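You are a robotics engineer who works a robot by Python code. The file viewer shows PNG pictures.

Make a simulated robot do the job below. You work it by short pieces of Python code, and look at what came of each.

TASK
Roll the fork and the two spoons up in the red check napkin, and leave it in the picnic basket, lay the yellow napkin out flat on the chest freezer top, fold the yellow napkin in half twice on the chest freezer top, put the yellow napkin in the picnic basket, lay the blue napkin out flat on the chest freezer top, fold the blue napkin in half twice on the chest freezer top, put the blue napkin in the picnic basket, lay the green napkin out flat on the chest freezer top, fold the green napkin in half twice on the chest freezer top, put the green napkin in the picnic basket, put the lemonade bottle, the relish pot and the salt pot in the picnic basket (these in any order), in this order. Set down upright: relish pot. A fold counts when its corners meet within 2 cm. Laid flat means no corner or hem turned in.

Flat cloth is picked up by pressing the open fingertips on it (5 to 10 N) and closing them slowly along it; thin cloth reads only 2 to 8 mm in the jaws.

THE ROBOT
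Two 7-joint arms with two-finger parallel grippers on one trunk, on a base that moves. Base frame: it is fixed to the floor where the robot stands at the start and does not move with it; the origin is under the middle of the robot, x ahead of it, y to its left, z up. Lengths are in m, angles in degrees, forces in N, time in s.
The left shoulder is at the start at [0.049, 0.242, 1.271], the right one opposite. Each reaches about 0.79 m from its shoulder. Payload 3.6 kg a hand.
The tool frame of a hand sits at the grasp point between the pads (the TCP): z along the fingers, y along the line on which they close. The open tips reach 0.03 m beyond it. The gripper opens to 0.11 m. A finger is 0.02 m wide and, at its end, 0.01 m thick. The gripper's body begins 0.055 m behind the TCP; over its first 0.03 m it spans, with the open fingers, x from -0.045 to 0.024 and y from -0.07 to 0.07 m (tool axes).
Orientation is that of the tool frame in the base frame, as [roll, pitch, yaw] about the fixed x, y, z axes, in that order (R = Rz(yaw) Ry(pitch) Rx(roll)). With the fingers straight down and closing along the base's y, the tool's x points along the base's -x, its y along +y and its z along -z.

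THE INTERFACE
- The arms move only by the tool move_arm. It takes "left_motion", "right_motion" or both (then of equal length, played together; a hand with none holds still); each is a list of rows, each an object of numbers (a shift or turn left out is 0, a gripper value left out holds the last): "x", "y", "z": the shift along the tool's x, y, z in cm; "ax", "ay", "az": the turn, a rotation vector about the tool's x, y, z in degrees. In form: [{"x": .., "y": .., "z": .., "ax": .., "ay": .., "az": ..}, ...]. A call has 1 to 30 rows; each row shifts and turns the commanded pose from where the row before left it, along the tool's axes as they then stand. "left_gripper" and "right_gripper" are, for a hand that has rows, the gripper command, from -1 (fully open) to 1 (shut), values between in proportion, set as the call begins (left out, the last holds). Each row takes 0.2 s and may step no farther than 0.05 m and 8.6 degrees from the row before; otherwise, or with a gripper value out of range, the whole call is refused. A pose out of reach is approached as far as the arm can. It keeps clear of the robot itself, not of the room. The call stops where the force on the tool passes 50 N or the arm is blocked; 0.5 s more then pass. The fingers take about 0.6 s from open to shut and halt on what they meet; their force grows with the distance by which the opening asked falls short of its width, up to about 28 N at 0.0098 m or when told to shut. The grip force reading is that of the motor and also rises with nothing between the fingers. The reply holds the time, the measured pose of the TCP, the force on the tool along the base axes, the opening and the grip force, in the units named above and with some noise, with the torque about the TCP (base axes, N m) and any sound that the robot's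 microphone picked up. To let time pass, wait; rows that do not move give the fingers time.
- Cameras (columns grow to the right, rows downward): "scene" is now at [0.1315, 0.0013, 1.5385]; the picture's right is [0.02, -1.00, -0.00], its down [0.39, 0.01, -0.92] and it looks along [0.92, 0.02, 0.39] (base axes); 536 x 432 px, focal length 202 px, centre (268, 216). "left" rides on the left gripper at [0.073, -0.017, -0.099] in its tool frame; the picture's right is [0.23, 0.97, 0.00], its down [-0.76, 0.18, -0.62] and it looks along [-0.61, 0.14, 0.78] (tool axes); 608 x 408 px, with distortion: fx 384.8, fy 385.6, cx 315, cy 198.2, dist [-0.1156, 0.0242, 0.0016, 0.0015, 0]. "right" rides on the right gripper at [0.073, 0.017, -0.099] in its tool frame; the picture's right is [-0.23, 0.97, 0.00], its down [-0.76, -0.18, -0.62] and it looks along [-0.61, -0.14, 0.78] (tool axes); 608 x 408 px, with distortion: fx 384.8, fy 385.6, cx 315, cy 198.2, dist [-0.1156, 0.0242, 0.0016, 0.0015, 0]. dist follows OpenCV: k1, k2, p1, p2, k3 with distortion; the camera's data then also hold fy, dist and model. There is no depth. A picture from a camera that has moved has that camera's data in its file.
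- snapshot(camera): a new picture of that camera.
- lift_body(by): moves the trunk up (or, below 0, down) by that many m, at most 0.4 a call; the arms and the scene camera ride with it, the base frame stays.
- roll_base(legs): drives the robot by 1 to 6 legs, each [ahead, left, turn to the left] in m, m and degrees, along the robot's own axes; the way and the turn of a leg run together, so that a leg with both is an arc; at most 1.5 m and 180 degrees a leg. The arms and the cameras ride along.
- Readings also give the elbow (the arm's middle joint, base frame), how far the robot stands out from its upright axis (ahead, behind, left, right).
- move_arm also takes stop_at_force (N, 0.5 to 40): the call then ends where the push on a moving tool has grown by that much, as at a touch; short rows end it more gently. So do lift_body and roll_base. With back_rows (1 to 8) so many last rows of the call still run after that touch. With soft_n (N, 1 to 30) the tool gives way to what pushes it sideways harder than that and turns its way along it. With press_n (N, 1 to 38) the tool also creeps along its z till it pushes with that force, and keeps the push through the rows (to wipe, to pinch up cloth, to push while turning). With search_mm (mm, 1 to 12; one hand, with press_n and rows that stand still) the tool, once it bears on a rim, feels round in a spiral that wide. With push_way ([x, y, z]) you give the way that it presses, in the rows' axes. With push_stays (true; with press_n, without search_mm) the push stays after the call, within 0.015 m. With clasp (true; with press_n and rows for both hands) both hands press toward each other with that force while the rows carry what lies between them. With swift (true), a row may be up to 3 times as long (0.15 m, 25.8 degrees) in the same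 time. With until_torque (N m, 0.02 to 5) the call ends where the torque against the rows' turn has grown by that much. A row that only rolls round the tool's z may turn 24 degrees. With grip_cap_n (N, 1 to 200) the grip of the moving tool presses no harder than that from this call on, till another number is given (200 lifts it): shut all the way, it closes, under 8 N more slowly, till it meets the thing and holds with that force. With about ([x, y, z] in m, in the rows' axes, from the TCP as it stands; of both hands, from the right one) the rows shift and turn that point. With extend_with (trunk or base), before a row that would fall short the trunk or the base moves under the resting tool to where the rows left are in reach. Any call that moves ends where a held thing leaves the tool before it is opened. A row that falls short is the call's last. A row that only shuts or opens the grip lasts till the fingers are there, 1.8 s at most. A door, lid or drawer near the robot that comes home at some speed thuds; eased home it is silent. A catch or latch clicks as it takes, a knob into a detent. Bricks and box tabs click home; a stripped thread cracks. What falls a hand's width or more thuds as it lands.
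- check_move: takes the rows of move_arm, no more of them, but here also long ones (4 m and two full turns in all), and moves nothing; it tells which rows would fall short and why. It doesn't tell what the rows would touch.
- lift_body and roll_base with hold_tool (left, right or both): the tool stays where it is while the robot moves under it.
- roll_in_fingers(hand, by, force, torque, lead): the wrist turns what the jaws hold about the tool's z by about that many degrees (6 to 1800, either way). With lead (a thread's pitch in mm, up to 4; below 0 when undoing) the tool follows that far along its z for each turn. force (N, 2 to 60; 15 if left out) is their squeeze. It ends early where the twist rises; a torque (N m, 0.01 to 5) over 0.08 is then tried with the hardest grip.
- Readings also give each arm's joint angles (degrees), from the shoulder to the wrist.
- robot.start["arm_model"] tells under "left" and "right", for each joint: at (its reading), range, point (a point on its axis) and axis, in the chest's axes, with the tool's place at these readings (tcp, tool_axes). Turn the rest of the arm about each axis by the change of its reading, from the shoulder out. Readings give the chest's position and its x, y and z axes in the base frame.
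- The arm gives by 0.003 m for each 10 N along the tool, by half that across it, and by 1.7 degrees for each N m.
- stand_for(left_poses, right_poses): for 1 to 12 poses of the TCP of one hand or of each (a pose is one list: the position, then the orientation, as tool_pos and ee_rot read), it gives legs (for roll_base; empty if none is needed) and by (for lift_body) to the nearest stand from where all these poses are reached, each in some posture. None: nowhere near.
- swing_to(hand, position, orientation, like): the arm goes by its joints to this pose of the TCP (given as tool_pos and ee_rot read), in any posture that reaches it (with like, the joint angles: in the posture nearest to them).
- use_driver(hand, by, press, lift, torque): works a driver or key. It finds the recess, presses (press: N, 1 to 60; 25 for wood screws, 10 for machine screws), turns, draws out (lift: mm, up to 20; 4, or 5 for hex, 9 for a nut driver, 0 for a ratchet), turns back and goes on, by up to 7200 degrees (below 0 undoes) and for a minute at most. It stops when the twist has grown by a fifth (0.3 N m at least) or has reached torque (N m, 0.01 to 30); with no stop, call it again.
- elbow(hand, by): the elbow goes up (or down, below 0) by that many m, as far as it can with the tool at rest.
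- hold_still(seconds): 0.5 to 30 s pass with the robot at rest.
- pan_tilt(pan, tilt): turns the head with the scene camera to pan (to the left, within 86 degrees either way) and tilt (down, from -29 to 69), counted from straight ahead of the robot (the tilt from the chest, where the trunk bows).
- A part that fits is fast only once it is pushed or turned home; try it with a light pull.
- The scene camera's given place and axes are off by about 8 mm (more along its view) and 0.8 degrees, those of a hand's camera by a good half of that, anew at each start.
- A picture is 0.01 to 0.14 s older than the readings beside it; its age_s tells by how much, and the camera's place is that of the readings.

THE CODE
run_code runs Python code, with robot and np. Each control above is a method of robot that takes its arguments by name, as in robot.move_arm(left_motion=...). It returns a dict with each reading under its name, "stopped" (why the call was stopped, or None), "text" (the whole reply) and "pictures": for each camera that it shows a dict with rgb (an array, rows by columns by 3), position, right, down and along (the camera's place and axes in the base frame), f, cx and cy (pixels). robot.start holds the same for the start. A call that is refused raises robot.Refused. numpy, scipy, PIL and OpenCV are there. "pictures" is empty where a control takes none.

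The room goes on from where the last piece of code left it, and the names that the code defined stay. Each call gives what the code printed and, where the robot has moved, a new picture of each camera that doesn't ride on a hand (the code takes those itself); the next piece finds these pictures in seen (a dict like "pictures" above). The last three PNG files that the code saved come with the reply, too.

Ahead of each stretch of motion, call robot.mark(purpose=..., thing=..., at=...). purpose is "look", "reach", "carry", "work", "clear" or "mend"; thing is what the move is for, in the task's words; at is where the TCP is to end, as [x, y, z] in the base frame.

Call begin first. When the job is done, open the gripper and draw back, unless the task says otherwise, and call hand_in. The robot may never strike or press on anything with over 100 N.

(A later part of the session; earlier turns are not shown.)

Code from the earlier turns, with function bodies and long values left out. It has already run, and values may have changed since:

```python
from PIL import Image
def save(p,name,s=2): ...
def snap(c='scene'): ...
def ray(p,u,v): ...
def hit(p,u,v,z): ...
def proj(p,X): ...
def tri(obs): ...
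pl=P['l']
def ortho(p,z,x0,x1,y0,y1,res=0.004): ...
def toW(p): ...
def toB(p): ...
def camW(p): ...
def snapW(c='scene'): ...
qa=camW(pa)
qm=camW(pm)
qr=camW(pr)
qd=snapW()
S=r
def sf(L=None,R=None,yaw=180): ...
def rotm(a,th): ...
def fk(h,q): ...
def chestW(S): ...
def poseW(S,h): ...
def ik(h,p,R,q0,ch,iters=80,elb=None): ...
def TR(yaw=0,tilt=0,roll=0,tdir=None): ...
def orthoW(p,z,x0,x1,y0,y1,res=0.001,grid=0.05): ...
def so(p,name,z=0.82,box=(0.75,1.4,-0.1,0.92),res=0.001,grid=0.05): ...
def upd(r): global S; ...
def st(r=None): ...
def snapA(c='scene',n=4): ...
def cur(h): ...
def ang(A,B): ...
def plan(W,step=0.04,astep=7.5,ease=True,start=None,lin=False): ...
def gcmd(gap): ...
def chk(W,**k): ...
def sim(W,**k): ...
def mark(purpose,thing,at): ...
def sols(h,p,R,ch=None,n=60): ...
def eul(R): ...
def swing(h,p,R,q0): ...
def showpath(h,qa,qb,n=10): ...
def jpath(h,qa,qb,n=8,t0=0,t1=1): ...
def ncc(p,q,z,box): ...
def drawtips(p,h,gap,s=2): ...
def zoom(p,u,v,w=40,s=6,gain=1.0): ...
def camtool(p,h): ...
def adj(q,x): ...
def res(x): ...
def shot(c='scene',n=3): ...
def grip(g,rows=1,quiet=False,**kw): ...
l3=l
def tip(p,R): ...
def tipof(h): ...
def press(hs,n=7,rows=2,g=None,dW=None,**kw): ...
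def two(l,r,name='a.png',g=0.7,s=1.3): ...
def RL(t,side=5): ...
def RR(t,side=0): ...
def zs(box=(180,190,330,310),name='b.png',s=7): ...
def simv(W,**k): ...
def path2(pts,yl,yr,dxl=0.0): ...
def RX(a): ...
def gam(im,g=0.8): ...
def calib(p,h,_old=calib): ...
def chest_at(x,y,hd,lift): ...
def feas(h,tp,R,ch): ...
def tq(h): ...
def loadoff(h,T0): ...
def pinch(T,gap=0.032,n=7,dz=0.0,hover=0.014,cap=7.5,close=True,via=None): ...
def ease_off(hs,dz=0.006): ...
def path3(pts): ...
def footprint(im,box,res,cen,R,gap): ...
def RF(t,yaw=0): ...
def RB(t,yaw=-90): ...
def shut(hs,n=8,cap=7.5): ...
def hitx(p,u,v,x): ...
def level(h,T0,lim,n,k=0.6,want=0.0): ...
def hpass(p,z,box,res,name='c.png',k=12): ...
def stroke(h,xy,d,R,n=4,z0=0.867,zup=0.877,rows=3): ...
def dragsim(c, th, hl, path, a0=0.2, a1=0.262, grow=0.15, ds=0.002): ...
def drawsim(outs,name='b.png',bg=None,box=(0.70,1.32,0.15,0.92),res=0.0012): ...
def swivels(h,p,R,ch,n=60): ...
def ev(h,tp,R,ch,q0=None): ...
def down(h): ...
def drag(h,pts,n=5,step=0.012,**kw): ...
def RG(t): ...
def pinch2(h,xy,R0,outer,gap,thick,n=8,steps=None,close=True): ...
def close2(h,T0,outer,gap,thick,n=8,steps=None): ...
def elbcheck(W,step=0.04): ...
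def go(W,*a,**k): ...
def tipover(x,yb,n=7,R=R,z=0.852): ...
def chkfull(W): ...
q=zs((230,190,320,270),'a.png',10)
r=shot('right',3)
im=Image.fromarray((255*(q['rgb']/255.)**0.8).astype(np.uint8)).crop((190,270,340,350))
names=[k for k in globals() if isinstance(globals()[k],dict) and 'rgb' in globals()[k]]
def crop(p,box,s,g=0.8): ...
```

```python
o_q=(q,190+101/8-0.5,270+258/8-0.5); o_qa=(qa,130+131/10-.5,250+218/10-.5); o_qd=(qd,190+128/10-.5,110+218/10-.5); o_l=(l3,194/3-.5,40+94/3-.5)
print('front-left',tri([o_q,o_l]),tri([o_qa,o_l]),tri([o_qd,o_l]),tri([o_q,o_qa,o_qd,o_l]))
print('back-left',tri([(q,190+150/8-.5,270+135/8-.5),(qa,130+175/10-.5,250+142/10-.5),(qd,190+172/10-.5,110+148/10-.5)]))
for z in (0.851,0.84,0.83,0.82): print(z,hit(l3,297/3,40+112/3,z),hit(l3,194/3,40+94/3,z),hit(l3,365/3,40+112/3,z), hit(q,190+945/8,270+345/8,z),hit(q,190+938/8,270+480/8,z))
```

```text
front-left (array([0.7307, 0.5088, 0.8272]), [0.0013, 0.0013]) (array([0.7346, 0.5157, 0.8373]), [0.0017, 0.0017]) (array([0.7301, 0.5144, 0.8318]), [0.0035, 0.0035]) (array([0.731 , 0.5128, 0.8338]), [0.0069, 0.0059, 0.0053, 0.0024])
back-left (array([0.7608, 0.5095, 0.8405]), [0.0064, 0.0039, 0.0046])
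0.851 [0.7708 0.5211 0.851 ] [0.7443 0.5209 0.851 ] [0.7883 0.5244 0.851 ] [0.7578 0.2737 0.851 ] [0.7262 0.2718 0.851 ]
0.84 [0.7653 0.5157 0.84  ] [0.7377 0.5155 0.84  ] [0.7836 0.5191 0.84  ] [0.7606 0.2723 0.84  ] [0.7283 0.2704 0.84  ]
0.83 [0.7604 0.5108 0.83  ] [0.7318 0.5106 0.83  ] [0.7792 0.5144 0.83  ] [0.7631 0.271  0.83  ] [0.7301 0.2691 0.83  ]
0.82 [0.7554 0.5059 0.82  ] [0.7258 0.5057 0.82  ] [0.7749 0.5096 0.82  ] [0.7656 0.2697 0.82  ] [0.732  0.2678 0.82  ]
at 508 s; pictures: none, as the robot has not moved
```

```python
R94=TR(94)
print(chkfull({'right':[(tip((0.917,0.355,0.87),R94),R94),(tip((0.917,0.355,0.853),R94),R94),(tip((0.79,0.24,0.853),TR(90)),TR(90)),(tip((0.79,0.24,0.89),TR(90)),TR(90))]}))
for t in (35,45,55,65):
    R=RR(t)
    print(t,chkfull({'right':[(tip((0.80,0.25,0.90),TR(90)),TR(90)),(tip((0.765,0.25,0.85),R),R)]}))
for lift in (-0.1,0.0,0.1,0.15,0.2):
    ch=chest_at(0.4864,0.2987,17.6,min(lift,0)); ch=(ch[0]+[0,0,max(lift,0)],ch[1])
    for t in (35,45,55,65):
        print(lift,t,ev('right',(0.765,0.25,0.85),RR(t),ch),ev('right',(1.02,0.03,0.89),RR(40),ch)[0])
```

```text
right hand would fall short: row 6 (row 6: joint 4 at its end (1 is at the shoulder); short by 0.017 m and 0.0 degrees; the last pose is in reach with the trunk moved by 0.05 m; with extend_with the robot looks for a place from which the rows are in reach)
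35 right hand would fall short: row 4, 5, 6 (row 4: joint 4 at its end (1 is at the shoulder); short by 0.01 m and 5.0 degrees; the last pose is in reach with the trunk moved by 0.2 m; with extend_with the robot looks for a place from which the rows are in reach)
45 right hand would fall short: row 4, 5, 6 (row 4: joint 4 at its end (1 is at the shoulder); short by 0.023 m and 12.0 degrees; the last pose is in reach with the trunk moved by 0.2 m; with extend_with the robot looks for a place from which the rows are in reach)
55 right hand would fall short: row 4, 5, 6, 7 (row 4: joint 4 at its end (1 is at the shoulder); short by 0.006 m and 3.0 degrees; the last pose is in reach with the trunk moved by 0.25 m; with extend_with the robot looks for a place from which the rows are in reach)
65 right hand would fall short: row 4, 5, 6, 7 (row 4: joint 4 at its end (1 is at the shoulder); short by 0.018 m and 11.0 degrees; the last pose is in reach with the trunk moved by 0.25 m; with extend_with the robot looks for a place from which the rows are in reach)
-0.1 35 ('NO', array([0.908, 0.244, 1.143]), array([  98.,   -8., -135.,  142.,  101., -135.,  144.]), 'j4 2') ok
-0.1 45 ('NO', array([0.866, 0.301, 1.132]), array([  96.,  -21., -140.,  142.,  115., -146.,  164.]), 'j4 2') ok
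-0.1 55 ('NO', array([0.866, 0.299, 1.122]), array([  94.,  -21., -145.,  142.,  126., -149.,  170.]), 'j2 2') ok
-0.1 65 ('NO', array([0.865, 0.299, 1.114]), array([  93.,  -21., -145.,  137.,  132., -147.,  170.]), 'j2 2') ok
0.0 35 ('ok', array([0.865, 0.08 , 1.091]), array([  62.,   19., -128.,  133.,   72., -146.,  112.]), 'j4 11') ok
0.0 45 ('ok', array([0.865, 0.159, 1.107]), array([  67.,    5., -141.,  129.,   93., -162.,  145.]), 'j6 2') ok
0.0 55 ('ok', array([0.737, 0.005, 0.997]), array([  26.,   27., -107.,  123.,   35., -162.,   92.]), 'j6 2') ok
0.0 65 ('ok', array([0.715, 0.006, 0.987]), array([  22.,   25., -107.,  115.,   22., -162.,   91.]), 'j6 2') ok
0.1 35 ('ok', array([0.811, 0.043, 1.136]), array([  45.,   23., -122.,  113.,   41., -122.,   86.]), 'j3 25') ok
0.1 45 ('ok', array([0.78 , 0.042, 1.112]), array([  37.,   22., -120.,  108.,   34., -132.,   90.]), 'j3 27') ok
0.1 55 ('ok', array([0.746, 0.04 , 1.093]), array([  30.,   20., -117.,  100.,   25., -138.,   92.]), 'j6 25') ok
0.1 65 ('ok', array([0.714, 0.042, 1.079]), array([  23.,   18., -114.,   91.,   15., -142.,   93.]), 'j6 22') ok
0.15 35 ('ok', array([0.789, 0.044, 1.168]), array([  40.,   22., -120.,  101.,   31., -110.,   79.]), 'j3 26') ok
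0.15 45 ('ok', array([0.759, 0.048, 1.149]), array([  33.,   19., -119.,   95.,   24., -119.,   84.]), 'j3 27') ok
0.15 55 ('ok', array([0.727, 0.053, 1.133]), array([  27.,   17., -117.,   87.,   17., -125.,   88.]), 'j3 29') ok
0.15 65 ('ok', array([0.694, 0.061, 1.121]), array([  21.,   14., -114.,   76.,    8., -129.,   92.]), 'j3 32') ok
0.2 35 ('ok', array([0.765, 0.053, 1.201]), array([  35.,   19., -119.,   88.,   23.,  -99.,   75.]), 'j3 28') ok
0.2 45 ('ok', array([0.736, 0.062, 1.186]), array([  29.,   16., -118.,   81.,   16., -107.,   81.]), 'j3 28') ok
0.2 55 ('ok', array([0.703, 0.073, 1.173]), array([  23.,   12., -117.,   71.,    9., -112.,   86.]), 'j3 30') ok
0.2 65 ('ok', array([0.666, 0.092, 1.163]), array([  17.,    7., -115.,   57.,    2., -116.,   92.]), 'j2 29') ok
at 508 s; pictures: scene
```

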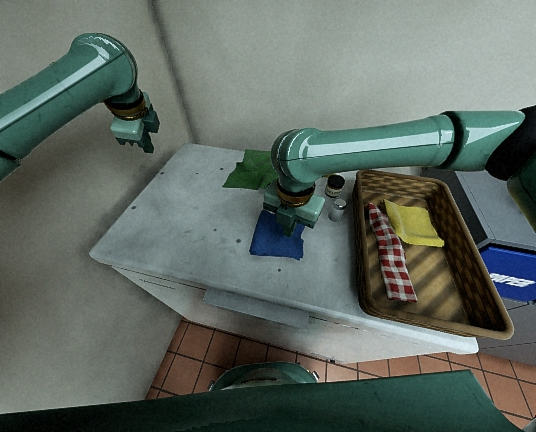

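```python
ch=chest_at(0.4864,0.2987,17.6,0); ch=(ch[0]+[0,0,0.15],ch[1])
for tp,R in [((0.915,0.345,0.905),TR(165)),((0.917,0.355,0.853),TR(94)),((0.79,0.24,0.853),TR(90)),((0.76,0.25,0.85),RR(60)),((1.13,0.03,1.0),RR(15)),((1.13,0.03,0.98),RR(35)),((1.02,0.03,0.885),RR(36))]:
    print(tp,ev('right',tp,R,ch))
im=np.concatenate([np.concatenate([pl['rgb'],qm['rgb']],1),np.concatenate([qr['rgb'],qa['rgb']],1)],0); Image.fromarray(im).save('a.png')
```

```text
(0.915, 0.345, 0.905) ('ok', array([0.88 , 0.094, 1.265]), array([  65.,   19., -104.,   79.,   85.,  -75.,  -56.]), 'j2 41')
(0.917, 0.355, 0.853) ('ok', array([0.863, 0.127, 1.243]), array([  61.,   12., -108.,   65.,   84.,  -66.,    7.]), 'j2 34')
(0.79, 0.24, 0.853) ('ok', array([0.853, 0.011, 1.239]), array([  56.,   32., -116.,  102.,   60.,  -70.,   39.]), 'j3 31')
(0.76, 0.25, 0.85) ('ok', array([0.708, 0.057, 1.125]), array([  23.,   15., -116.,   82.,   13., -128.,   91.]), 'j3 30')
(1.13, 0.03, 1.0) ('ok', array([ 0.854, -0.098,  1.352]), array([  75.,   58., -100.,   75.,   90.,  -58.,  -31.]), 'j3 46')
(1.13, 0.03, 0.98) ('ok', array([ 0.828, -0.122,  1.333]), array([ 65.,  62., -99.,  87.,  44., -44.,   1.]), 'j3 48')
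(1.02, 0.03, 0.885) ('ok', array([ 0.799, -0.127,  1.288]), array([  48.,   61., -101.,   92.,   12.,  -48.,   33.]), 'j3 46')
at 508 s; pictures: a.png
```

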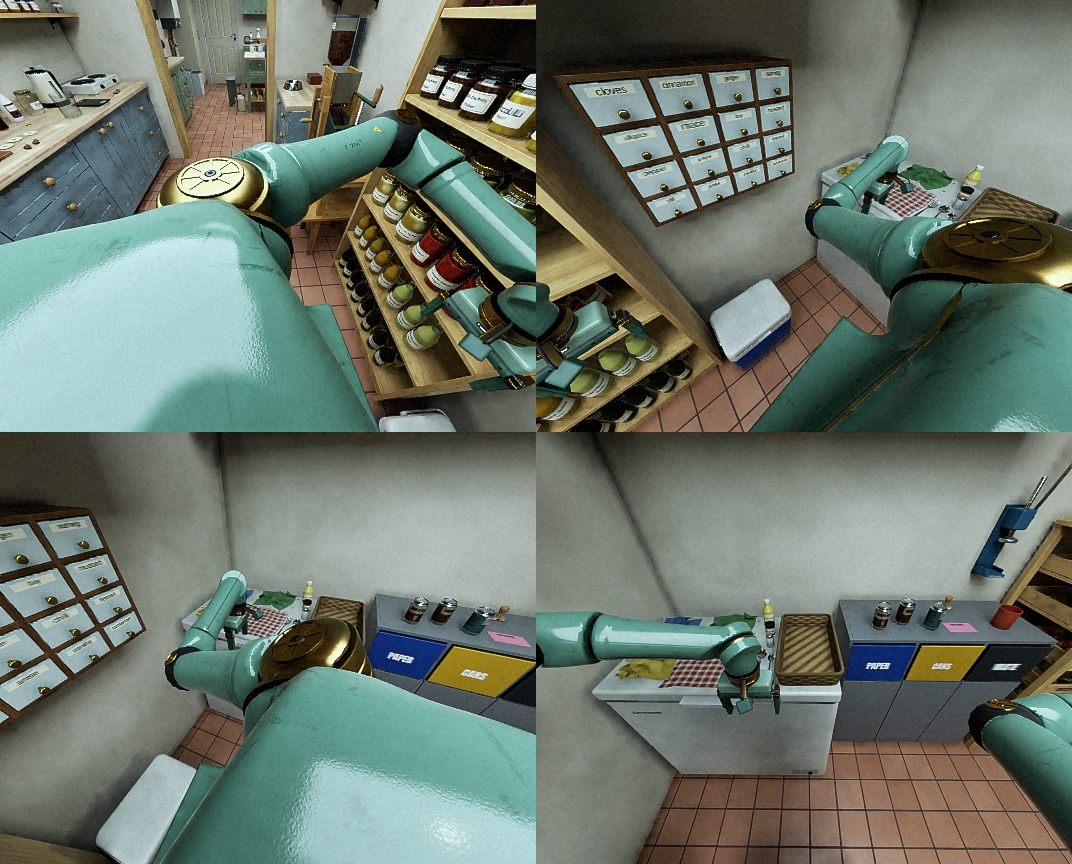

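```python
mark('reach','blue napkin',(0.917,0.355,0.883))
upd(robot.lift_body(by=0.25,hold_tool='right')); st(); print(S['text'][:300])
R94=TR(94)
print(chkfull({'right':[(tip((0.917,0.355,0.87),R94),R94),(tip((0.917,0.355,0.853),R94),R94),(tip((0.79,0.24,0.853),TR(90)),TR(90)),(tip((0.79,0.24,0.89),TR(90)),TR(90))]}))
for t in (45,55,65,75):
    R=RR(t)
    print(t,chkfull({'right':[(tip((0.79,0.25,0.90),TR(90)),TR(90)),(tip((0.73,0.25,0.86),R),R),(tip((0.765,0.25,0.85),R),R)]}))
```

```text
t 512.3 stopped None | base [0.4864 0.2987] 17.6 chest [0.4882 0.2988 1.4209] pitch 1.1 out [0.67, 0.32, 0.42, 0.37]
  left [1.0127 0.7368 1.2779] z [ 0.24  0.29 -0.93] y [0.93 0.21 0.31] F [ 0.4  0.1 -0.6] gap 0.0 g 21.3 elb [0.69 0.72 1.39] q [  82   23  -62   58   88 -116  -27]
  right [0.9145 0.3458 0.9314] z [-0. -0. -1.] y [-0.26 -0.97  0.01] F [-0.3  0.3 -0.2] gap 0.0 g 21.9 elb [0.85 0.1  1.27] q [  62   15 -104   70   89  -73  -63]
time: 512.3
left_tool_pos: [0.6212, -1.0874, 1.2779]
left_ee_rot: [161.5, -12.7, 10.9]
left_contact_force: [0.1, -0.4, -0.6]
left_torque: [0.04, -0.02, 0.04]
left_finger_gap: 0.0
left_grip_force: 21.3
left_joint angles: [81.8, 22.9, -62.0, 58.3, 88.3, -116.5, -26.6]
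left_elbow: [0.637, -0.7619, 1.38
every row is in reach
45 every row is in reach
55 right hand would fall short: row 6 (row 6: the arm would meet the robot's body; short by 0.018 m and 10.0 degrees; another posture of the arm reaches the last pose; with extend_with the robot looks for a place from which the rows are in reach)
65 right hand would fall short: row 6, 7 (row 6: the arm would meet the robot's body; short by 0.028 m and 17.0 degrees; another posture of the arm reaches the last pose; with extend_with the robot looks for a place from which the rows are in reach)
75 right hand would fall short: row 6, 7, 8 (row 6: the arm would meet the robot's body; short by 0.009 m and 6.0 degrees; no clear posture reaches the last pose from here; it does with the base 0.071 m ahead and 0.071 to the left; it does with the tool turned by [15.0, -2.0, 0.0] degrees about the base axes; with extend_with the robot looks for a place from which the rows are in reach)
at 512 s; pictures: scene
```

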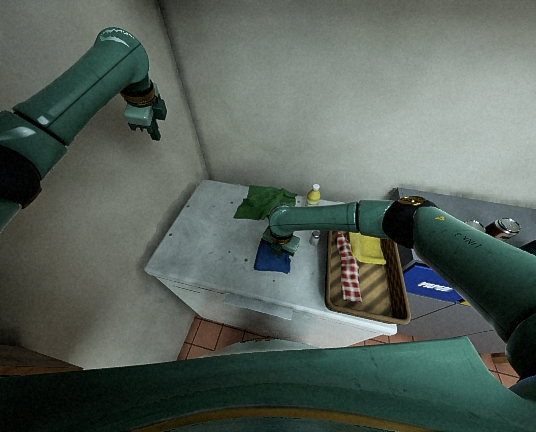

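```python
mark('reach','blue napkin',(0.923,0.364,0.885))
go({'right':[(tip((0.921,0.360,0.885),TR(110)),TR(110)),(tip((0.923,0.364,0.868),R94),R94),(tip((0.923,0.364,0.858),R94),R94)]},step=0.02,quiet=True,hold=1)
press(['right'],5,rows=3)
r=shot('right',2); Image.fromarray((255*(r['rgb']/255.)**0.65).astype(np.uint8)).resize((1216,816),Image.LANCZOS).save('b.png')
mark('work','blue napkin',(0.788,0.247,0.883))
drag('right',[(0.83,0.283,0,TR(91))],n=5,step=0.012)
q=shot('scene',5); so(q,'a.png',z=0.855,box=(0.68,1.06,0.10,0.48),res=0.0005,grid=0.02)
r=shot('right',2); Image.fromarray((255*(r['rgb']/255.)**0.65).astype(np.uint8)).resize((1216,816),Image.LANCZOS).save('c.png')
```

```text
press [('right', array([0.9243, 0.3638, 0.8544]), array([-0.7,  0.1,  0. ]), 0.0, 22.0)] None 516.9
drag [0.8307 0.2835 0.8522] [1.1 0.9 5.1] None elb [0.83  0.043 1.236] 519.7
at 520 s; pictures: scene, b.png, a.png, c.png
```

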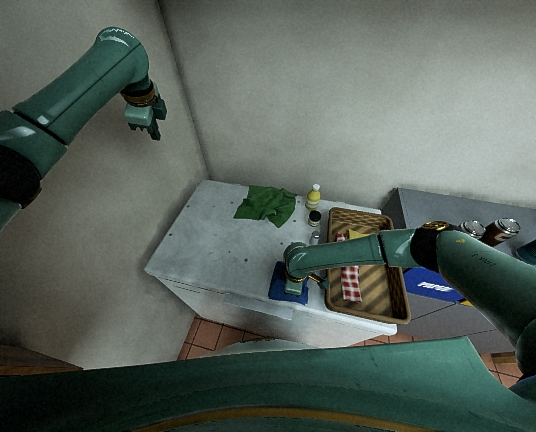

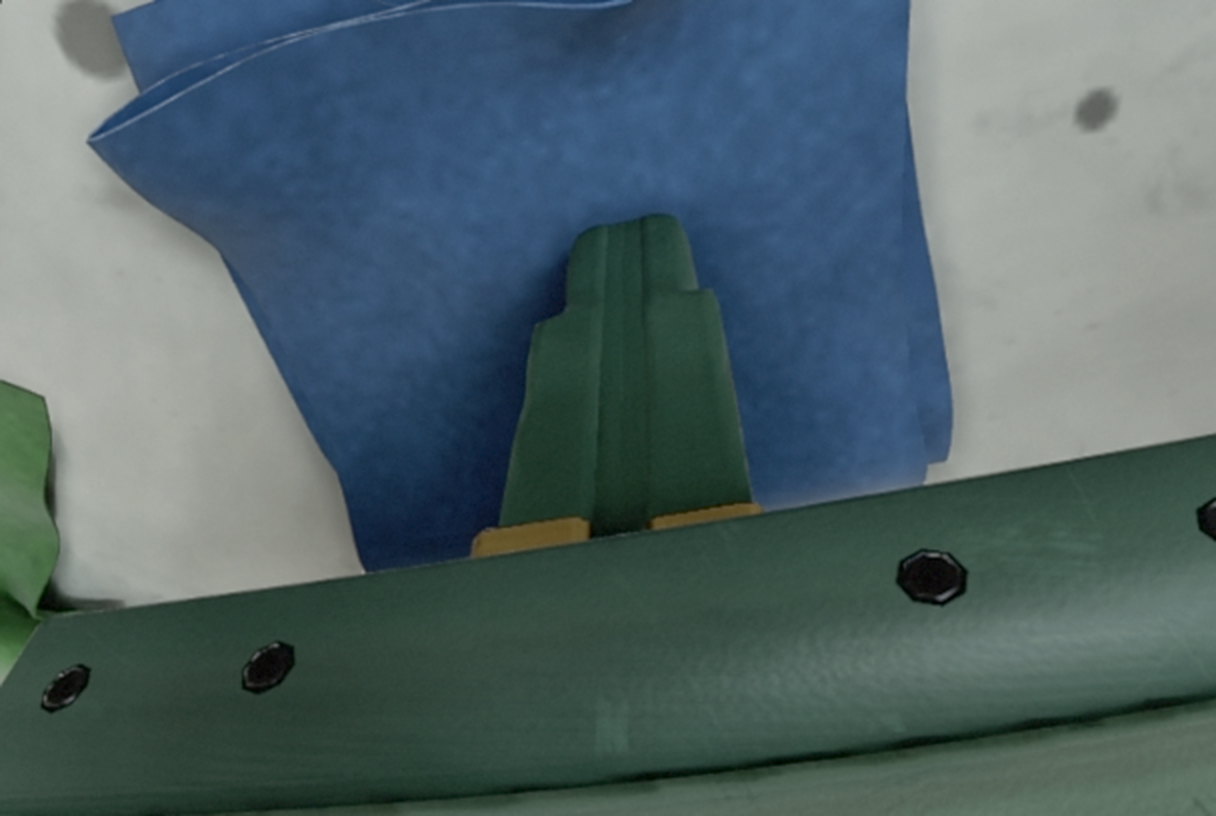

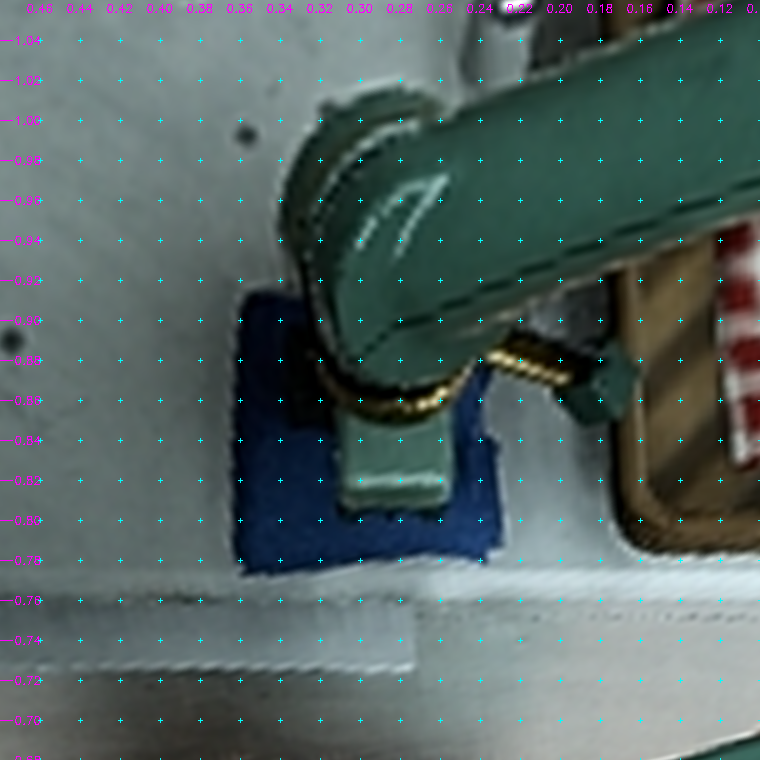

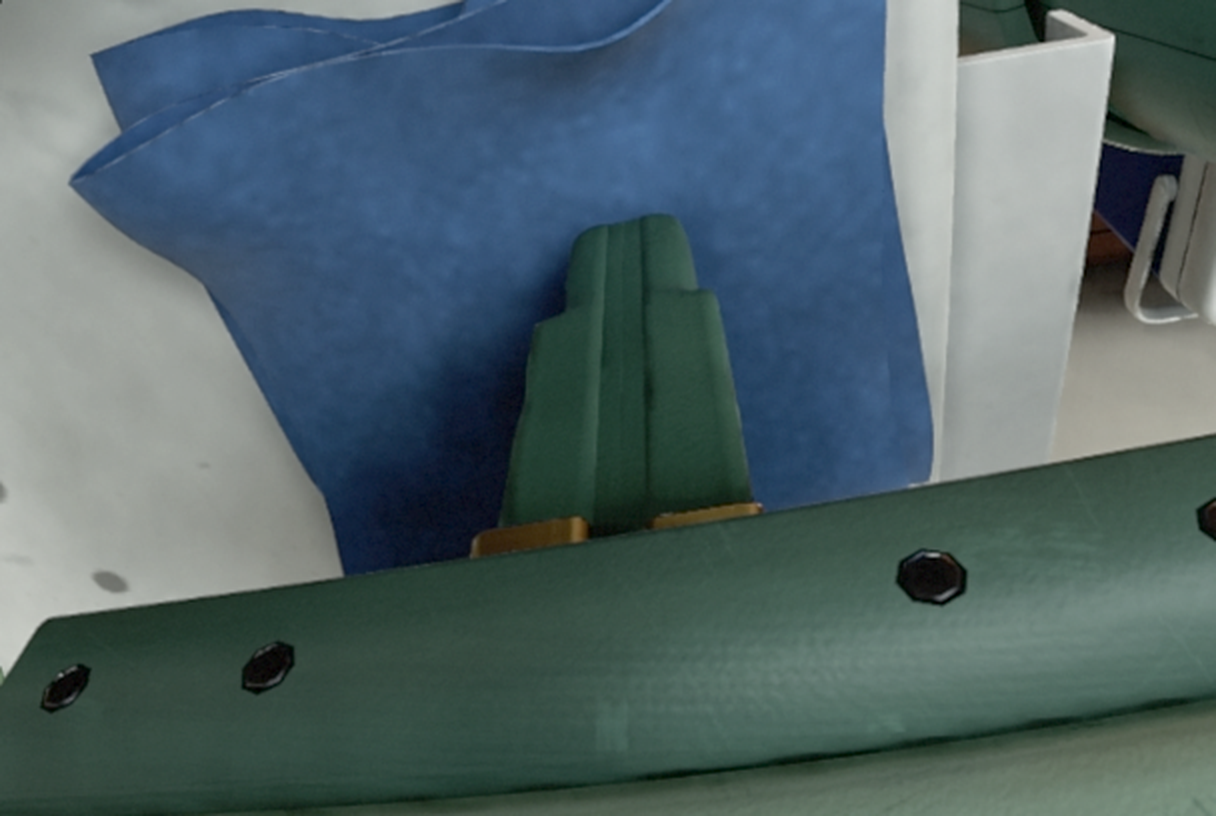

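```python
for uv in [(886,20),(884,120),(905,270),(932,450)]: print('hem',hit(r,uv[0]/2,uv[1]/2,0.854))
for uv in [(958,20),(953,200),(945,460)]: print('edge sil',hit(r,uv[0]/2,uv[1]/2,0.848))
for uv in [(960,62),(1113,38),(1052,450)]: print('handle',hit(r,uv[0]/2,uv[1]/2,0.832))
print(r['position'])
print(tri([(r,1113/2,38/2),(l3,0,0)]) if False else '')
so(r,'a.png',z=0.852,box=(0.70,0.94,0.18,0.42),res=0.0003,grid=0.02)
```

```text
hem [0.7833 0.2484 0.854 ]
hem [0.7841 0.2644 0.854 ]
hem [0.7808 0.2939 0.854 ]
hem [0.7743 0.3421 0.854 ]
edge sil [0.7699 0.2521 0.848 ]
edge sil [0.7701 0.2844 0.848 ]
edge sil [0.7689 0.3523 0.848 ]
handle [0.7637 0.2646 0.832 ]
handle [0.7344 0.2649 0.832 ]
handle [0.7339 0.3722 0.832 ]
[0.8166 0.2143 0.9782]
at 520 s; pictures: a.png
```

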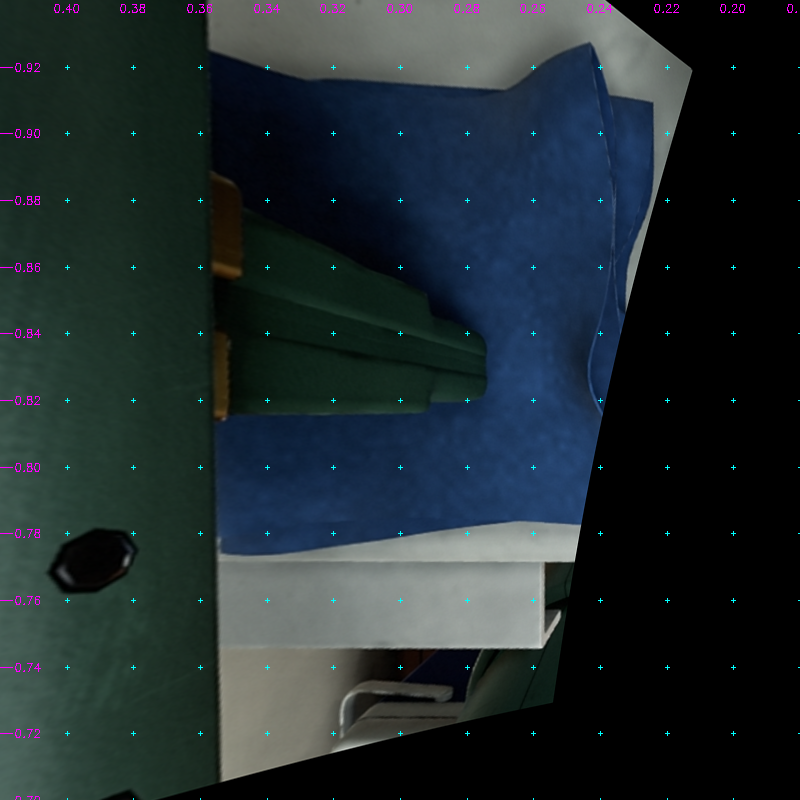

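```python
mark('work','blue napkin',(0.788,0.241,0.883))
drag('right',[(0.7885,0.241,0,TR(89))],n=5,step=0.012)
r=shot('right',2); Image.fromarray((255*(r['rgb']/255.)**0.65).astype(np.uint8)).resize((1216,816),Image.LANCZOS).save('b.png')
q=shot('scene',5); so(q,'a.png',z=0.853,box=(0.68,1.06,0.10,0.48),res=0.0005,grid=0.02)
for t in (45,50,55,60):
  for x in (0.745,0.755):
    R=RR(t)
    print(t,x,chkfull({'right':[(tip((0.785,0.245,0.89),TR(90)),TR(90)),(tip((x,0.248,0.87),R),R),(tip((x,0.248,0.845),R),R),(tip((0.768,0.248,0.85),R),R)]})[:150])
```

```text
drag [0.7882 0.2413 0.8521] [1.2 1.2 5.6] None elb [0.82  0.003 1.233] 521.3
45 0.745 every row is in reach
45 0.755 every row is in reach
50 0.745 right hand would fall short: row 3 (row 3: the arm would meet the robot's body; short by 0.005 m and 4.0 degrees; another posture of the arm reaches t
50 0.755 every row is in reach
55 0.745 right hand would fall short: row 3 (row 3: the arm would meet the robot's body; short by 0.01 m and 7.0 degrees; another posture of the arm reaches th
55 0.755 every row is in reach
60 0.745 right hand would fall short: row 3 (row 3: the arm would meet the robot's body; short by 0.014 m and 10.0 degrees; another posture of the arm reaches 
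60 0.755 right hand would fall short: row 3 (row 3: the arm would meet the robot's body; short by 0.007 m and 5.0 degrees; another posture of the arm reaches t
at 521 s; pictures: scene, b.png, a.png
```

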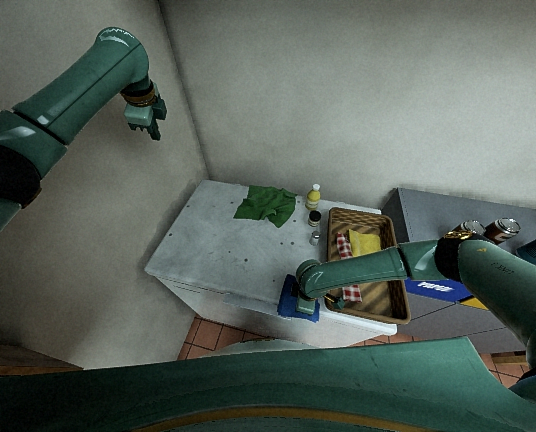

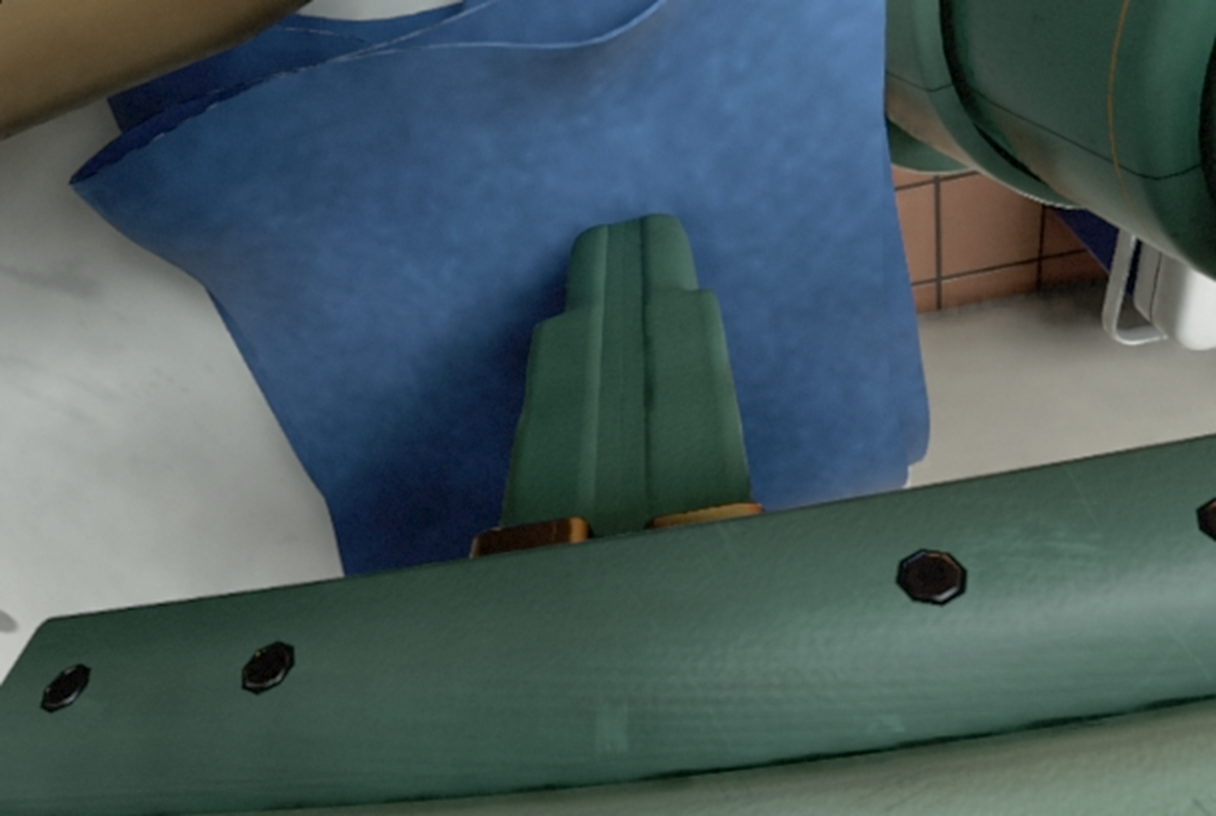

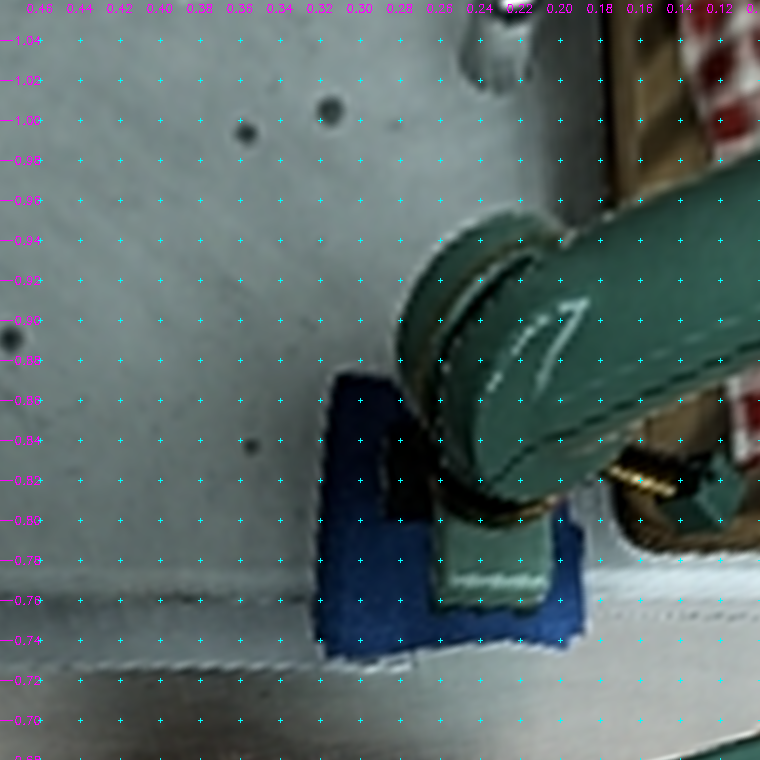

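```python
yg=0.246
mark('reach','blue napkin',tip((0.770,yg,0.854),RR(52)))
go({'right':[(cur('right')[0]+[0,0,0.012],None),(tip((0.780,0.243,0.885),RR(10)),RR(10))]},step=0.02,quiet=True)
W={'right':[(tip((0.760,yg,0.890),RR(28)),RR(28)),(tip((0.751,yg,0.875),RR(40)),RR(40)),(tip((0.757,yg,0.858),RR(48)),RR(48))]}
print(chkfull(W))
go(W,grip={'right':0.07},step=0.02,quiet=True,hold=1)
st(); print(tipof('right'))
r=shot('right',2); Image.fromarray((255*(r['rgb']/255.)**0.65).astype(np.uint8)).resize((1216,816),Image.LANCZOS).save('b.png')
```

```text
every row is in reach
t 525.0 stopped None | base [0.4864 0.2987] 17.6 chest [0.4883 0.2988 1.4218] pitch 1.1 out [0.67, 0.32, 0.42, 0.39]
  left [1.0127 0.7366 1.2784] z [ 0.24  0.29 -0.93] y [0.93 0.21 0.31] F [ 0.4  0.2 -0.6] gap 0.0 g 21.5 elb [0.69 0.72 1.39] q [  82   23  -62   58   88 -116  -27]
  right [0.7344 0.2458 0.8777] z [ 0.74 -0.   -0.67] y [-0.67  0.   -0.74] F [0.2 1.  0.7] gap 0.0699 g 0.1 elb [0.73 0.04 1.15] q [  31   19 -118   94   23 -120   84]
[0.7566 0.2458 0.8576]
at 525 s; pictures: scene, b.png
```

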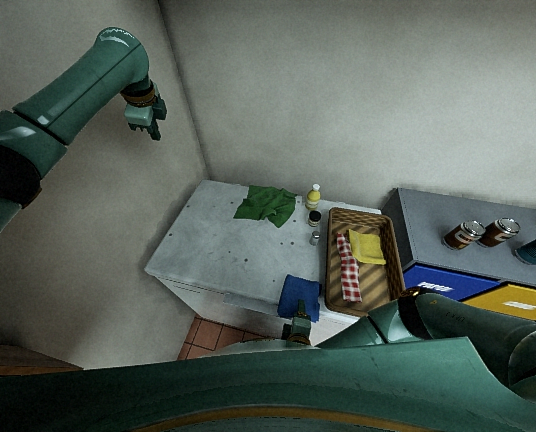

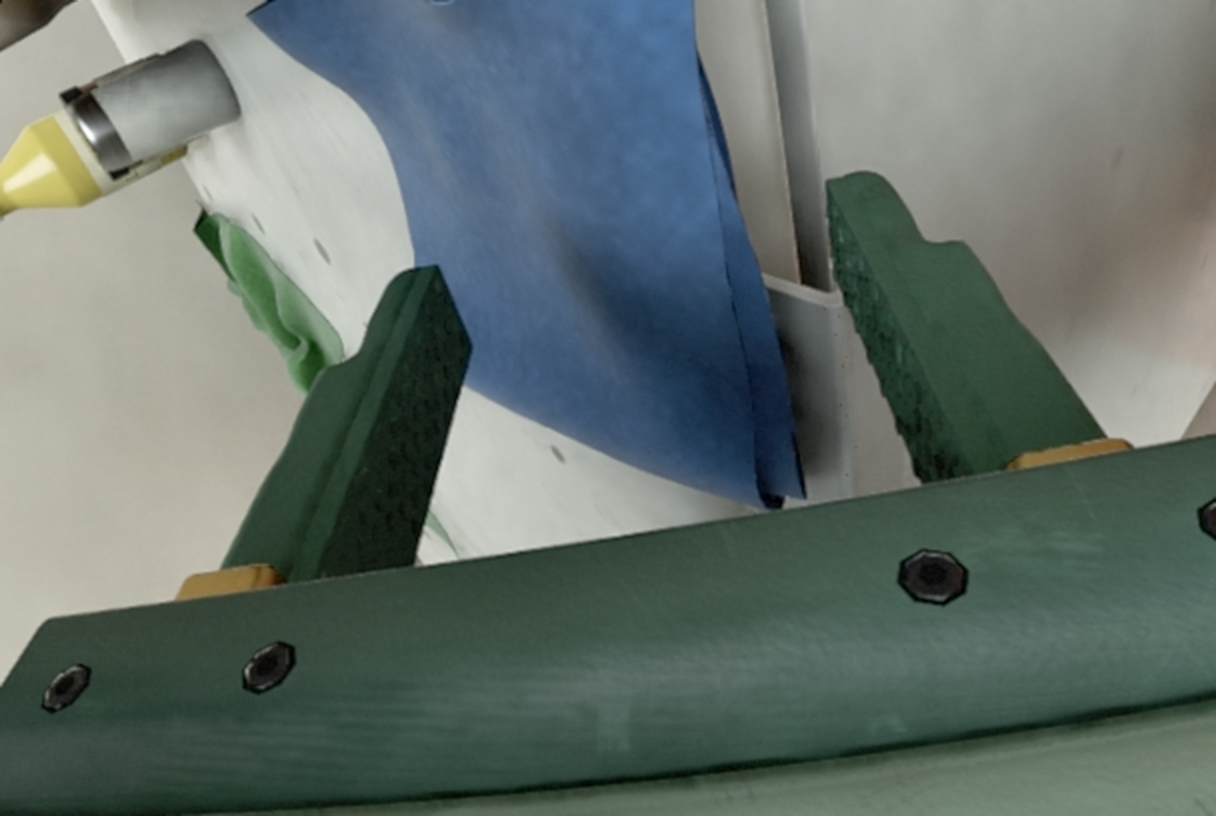

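```python
for uv in [(697,30),(720,130),(745,230),(770,300),(800,460),(735,300)]: print('hem',hitx(r,uv[0]/2,uv[1]/2,0.740))
print('handle corner',hit(r,838/2,303/2,0.832),hitx(r,838/2,303/2,0.734))
R=RR(52); C=np.array([0.770,yg,0.854])
for g in (0.07,0.04,0.0):
    for sg in (-1,1):
        print(g,sg,[np.round(proj(r,C+R[:,1]*sg*g/2+R[:,0]*a)[0]*2) for a in (0.01,-0.01)])
```

```text
hem [0.74   0.2062 0.8469]
hem [0.74   0.2225 0.8458]
hem [0.74   0.2419 0.8438]
hem [0.74   0.259  0.8401]
hem [0.74   0.3044 0.8376]
hem [0.74   0.2536 0.8491]
handle corner [0.7303 0.2614 0.832 ] [0.734  0.2654 0.8272]
0.07 -1 [array([419., 241.]), array([454., 323.])]
0.07 1 [array([767., 153.]), array([779., 244.])]
0.04 -1 [array([490., 222.]), array([522., 306.])]
0.04 1 [array([690., 171.]), array([708., 261.])]
0.0 -1 [array([589., 196.]), array([614., 284.])]
0.0 1 [array([589., 196.]), array([614., 284.])]
at 525 s; pictures: none, as the robot has not moved
```

```python
yg=0.244; R=RR(52)
mark('reach','blue napkin',tip((0.770,yg,0.853),R))
go({'right':[(tip((0.762,yg,0.855),RR(51)),RR(51)),(tip((0.770,yg,0.853),R),R)]},step=0.012,quiet=True,stop_at_force=5)
print(S['stopped'],tipof('right'),toW(S['right_contact_force']).round(1))
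if not S['stopped']:
    grip({'right':0.0},rows=2,grip_cap_n=15)
r=shot('right',2); Image.fromarray((255*(r['rgb']/255.)**0.65).astype(np.uint8)).resize((1216,816),Image.LANCZOS).save('b.png')
q=zs((260,255,350,335),'a.png',9)
```

```text
None [0.7707 0.2436 0.853 ] [-0.   1.   0.4]
t 529.5 stopped None | base [0.4864 0.2987] 17.6 chest [0.4879 0.2989 1.4218] pitch 1.0 out [0.67, 0.32, 0.42, 0.39]
  left [1.0124 0.7368 1.2783] z [ 0.24  0.29 -0.93] y [0.93 0.21 0.31] F [ 0.3  0.3 -0.9] gap 0.0 g 22.0 elb [0.69 0.72 1.39] q [  82   23  -62   58   88 -116  -27]
  right [0.7462 0.2441 0.8732] z [ 0.79  0.   -0.61] y [-0.61 -0.   -0.79] F [0.1 1.3 5.6] gap 0.0046 g 14.6 elb [0.73 0.04 1.15] q [  30   19 -118   90   20 -120   85]
at 530 s; pictures: scene, b.png, a.png
```

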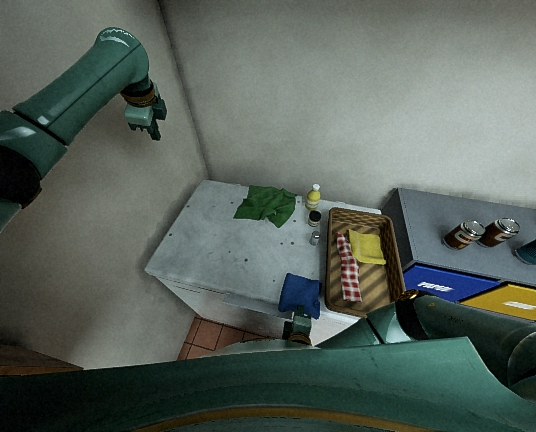

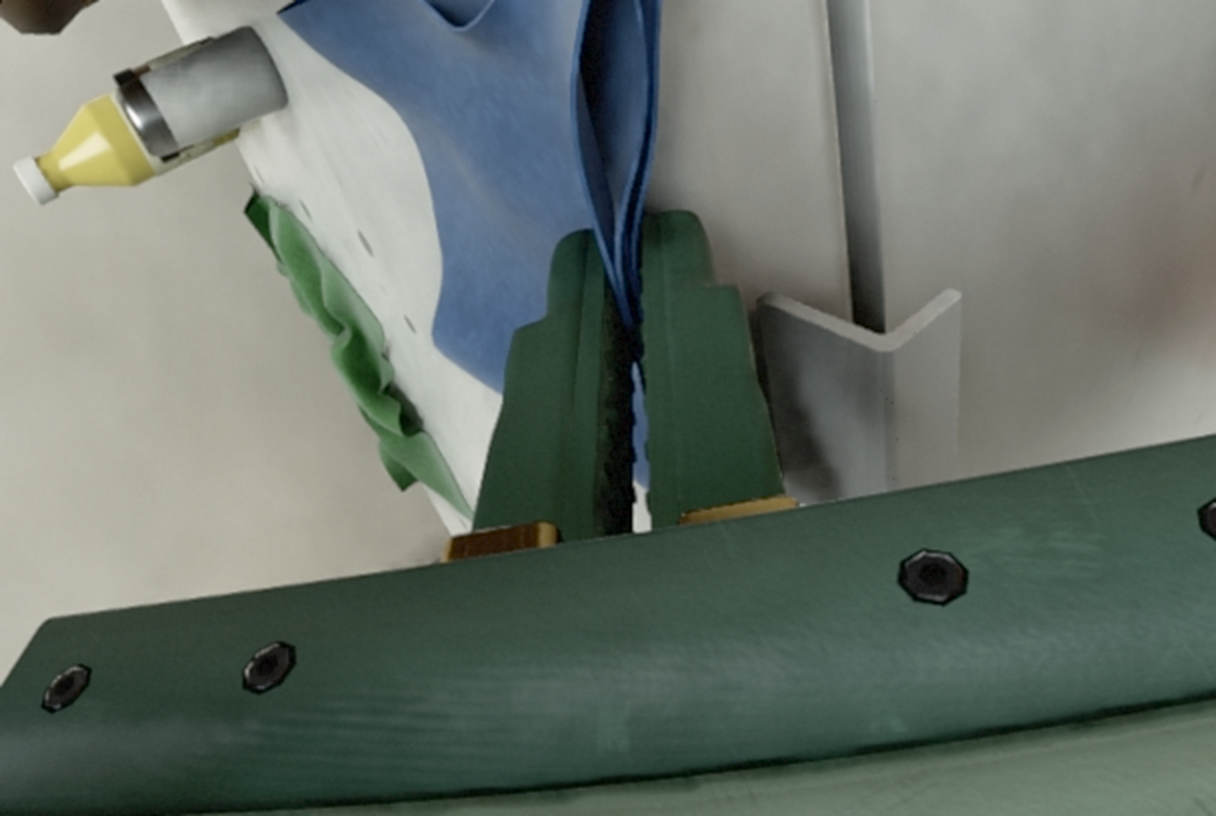

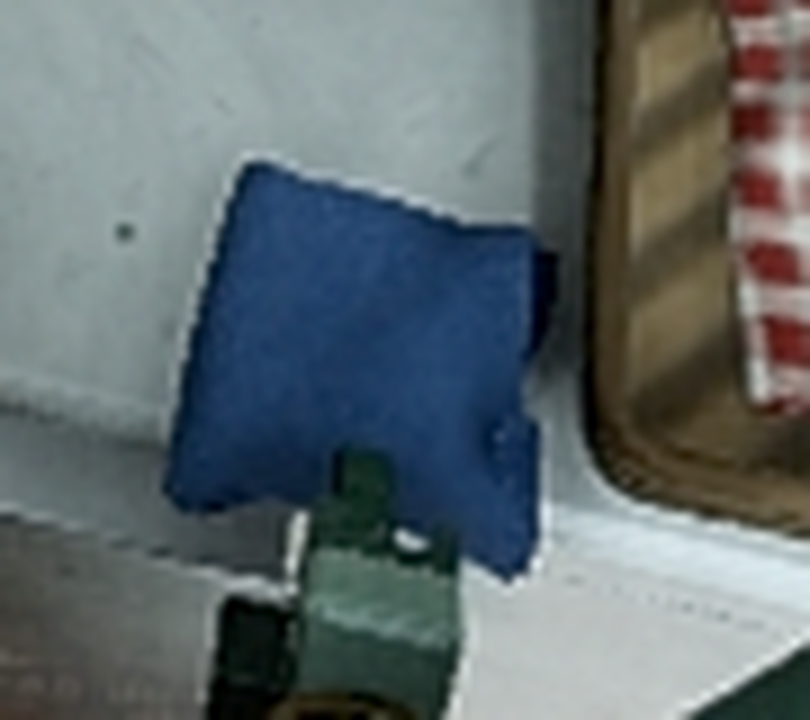

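```python
q=shot('scene',5); so(q,'c.png',z=0.868,box=(0.76,1.24,-0.14,0.30),res=0.0005,grid=0.05)
mark('carry','blue napkin',tip((1.06,0.03,1.03),RR(46)))
pts=[((0.768,0.250,0.865),52),((0.775,0.268,0.895),51),((0.81,0.275,0.96),50),((0.86,0.25,1.04),48),((0.96,0.12,1.06),46),((1.04,0.035,1.03),46)]
W={'right':[(tip(p,RR(t)),RR(t)) for p,t in pts]}
print(chkfull(W)); simv(W)
W1={'right':W['right'][:4]}
go(W1,grip={'right':0.0},step=0.02,quiet=True,grip_cap_n=25); st()
r=shot('right',2); Image.fromarray((255*(r['rgb']/255.)**0.65).astype(np.uint8)).resize((1216,816),Image.LANCZOS).save('b.png')
q=zs((260,215,370,325),'a.png',8)
```

```text
every row is in reach
right err 0.0 q [  65.   71. -108.  111.   21.  -60.   30.] elb [ 0.77 -0.17  1.36] maxY 0.042 minZ 1.150 margin j4 12
t 532.5 stopped None | base [0.4864 0.2987] 17.6 chest [0.4884 0.299  1.4208] pitch 1.1 out [0.67, 0.32, 0.42, 0.46]
  left [1.013  0.7368 1.2782] z [ 0.24  0.29 -0.93] y [0.93 0.21 0.31] F [ 0.6  0.1 -0.7] gap 0.0 g 22.0 elb [0.69 0.72 1.39] q [  82   23  -62   58   88 -117  -26]
  right [0.8396 0.2495 1.0582] z [ 0.74 -0.   -0.67] y [-0.67 -0.   -0.74] F [-0.2  1.2  0.3] gap 0.0032 g 28.0 elb [ 0.8  -0.02  1.22] q [  45   35  -99  128   45 -136   70]
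at 533 s; pictures: scene, c.png, b.png, a.png
```

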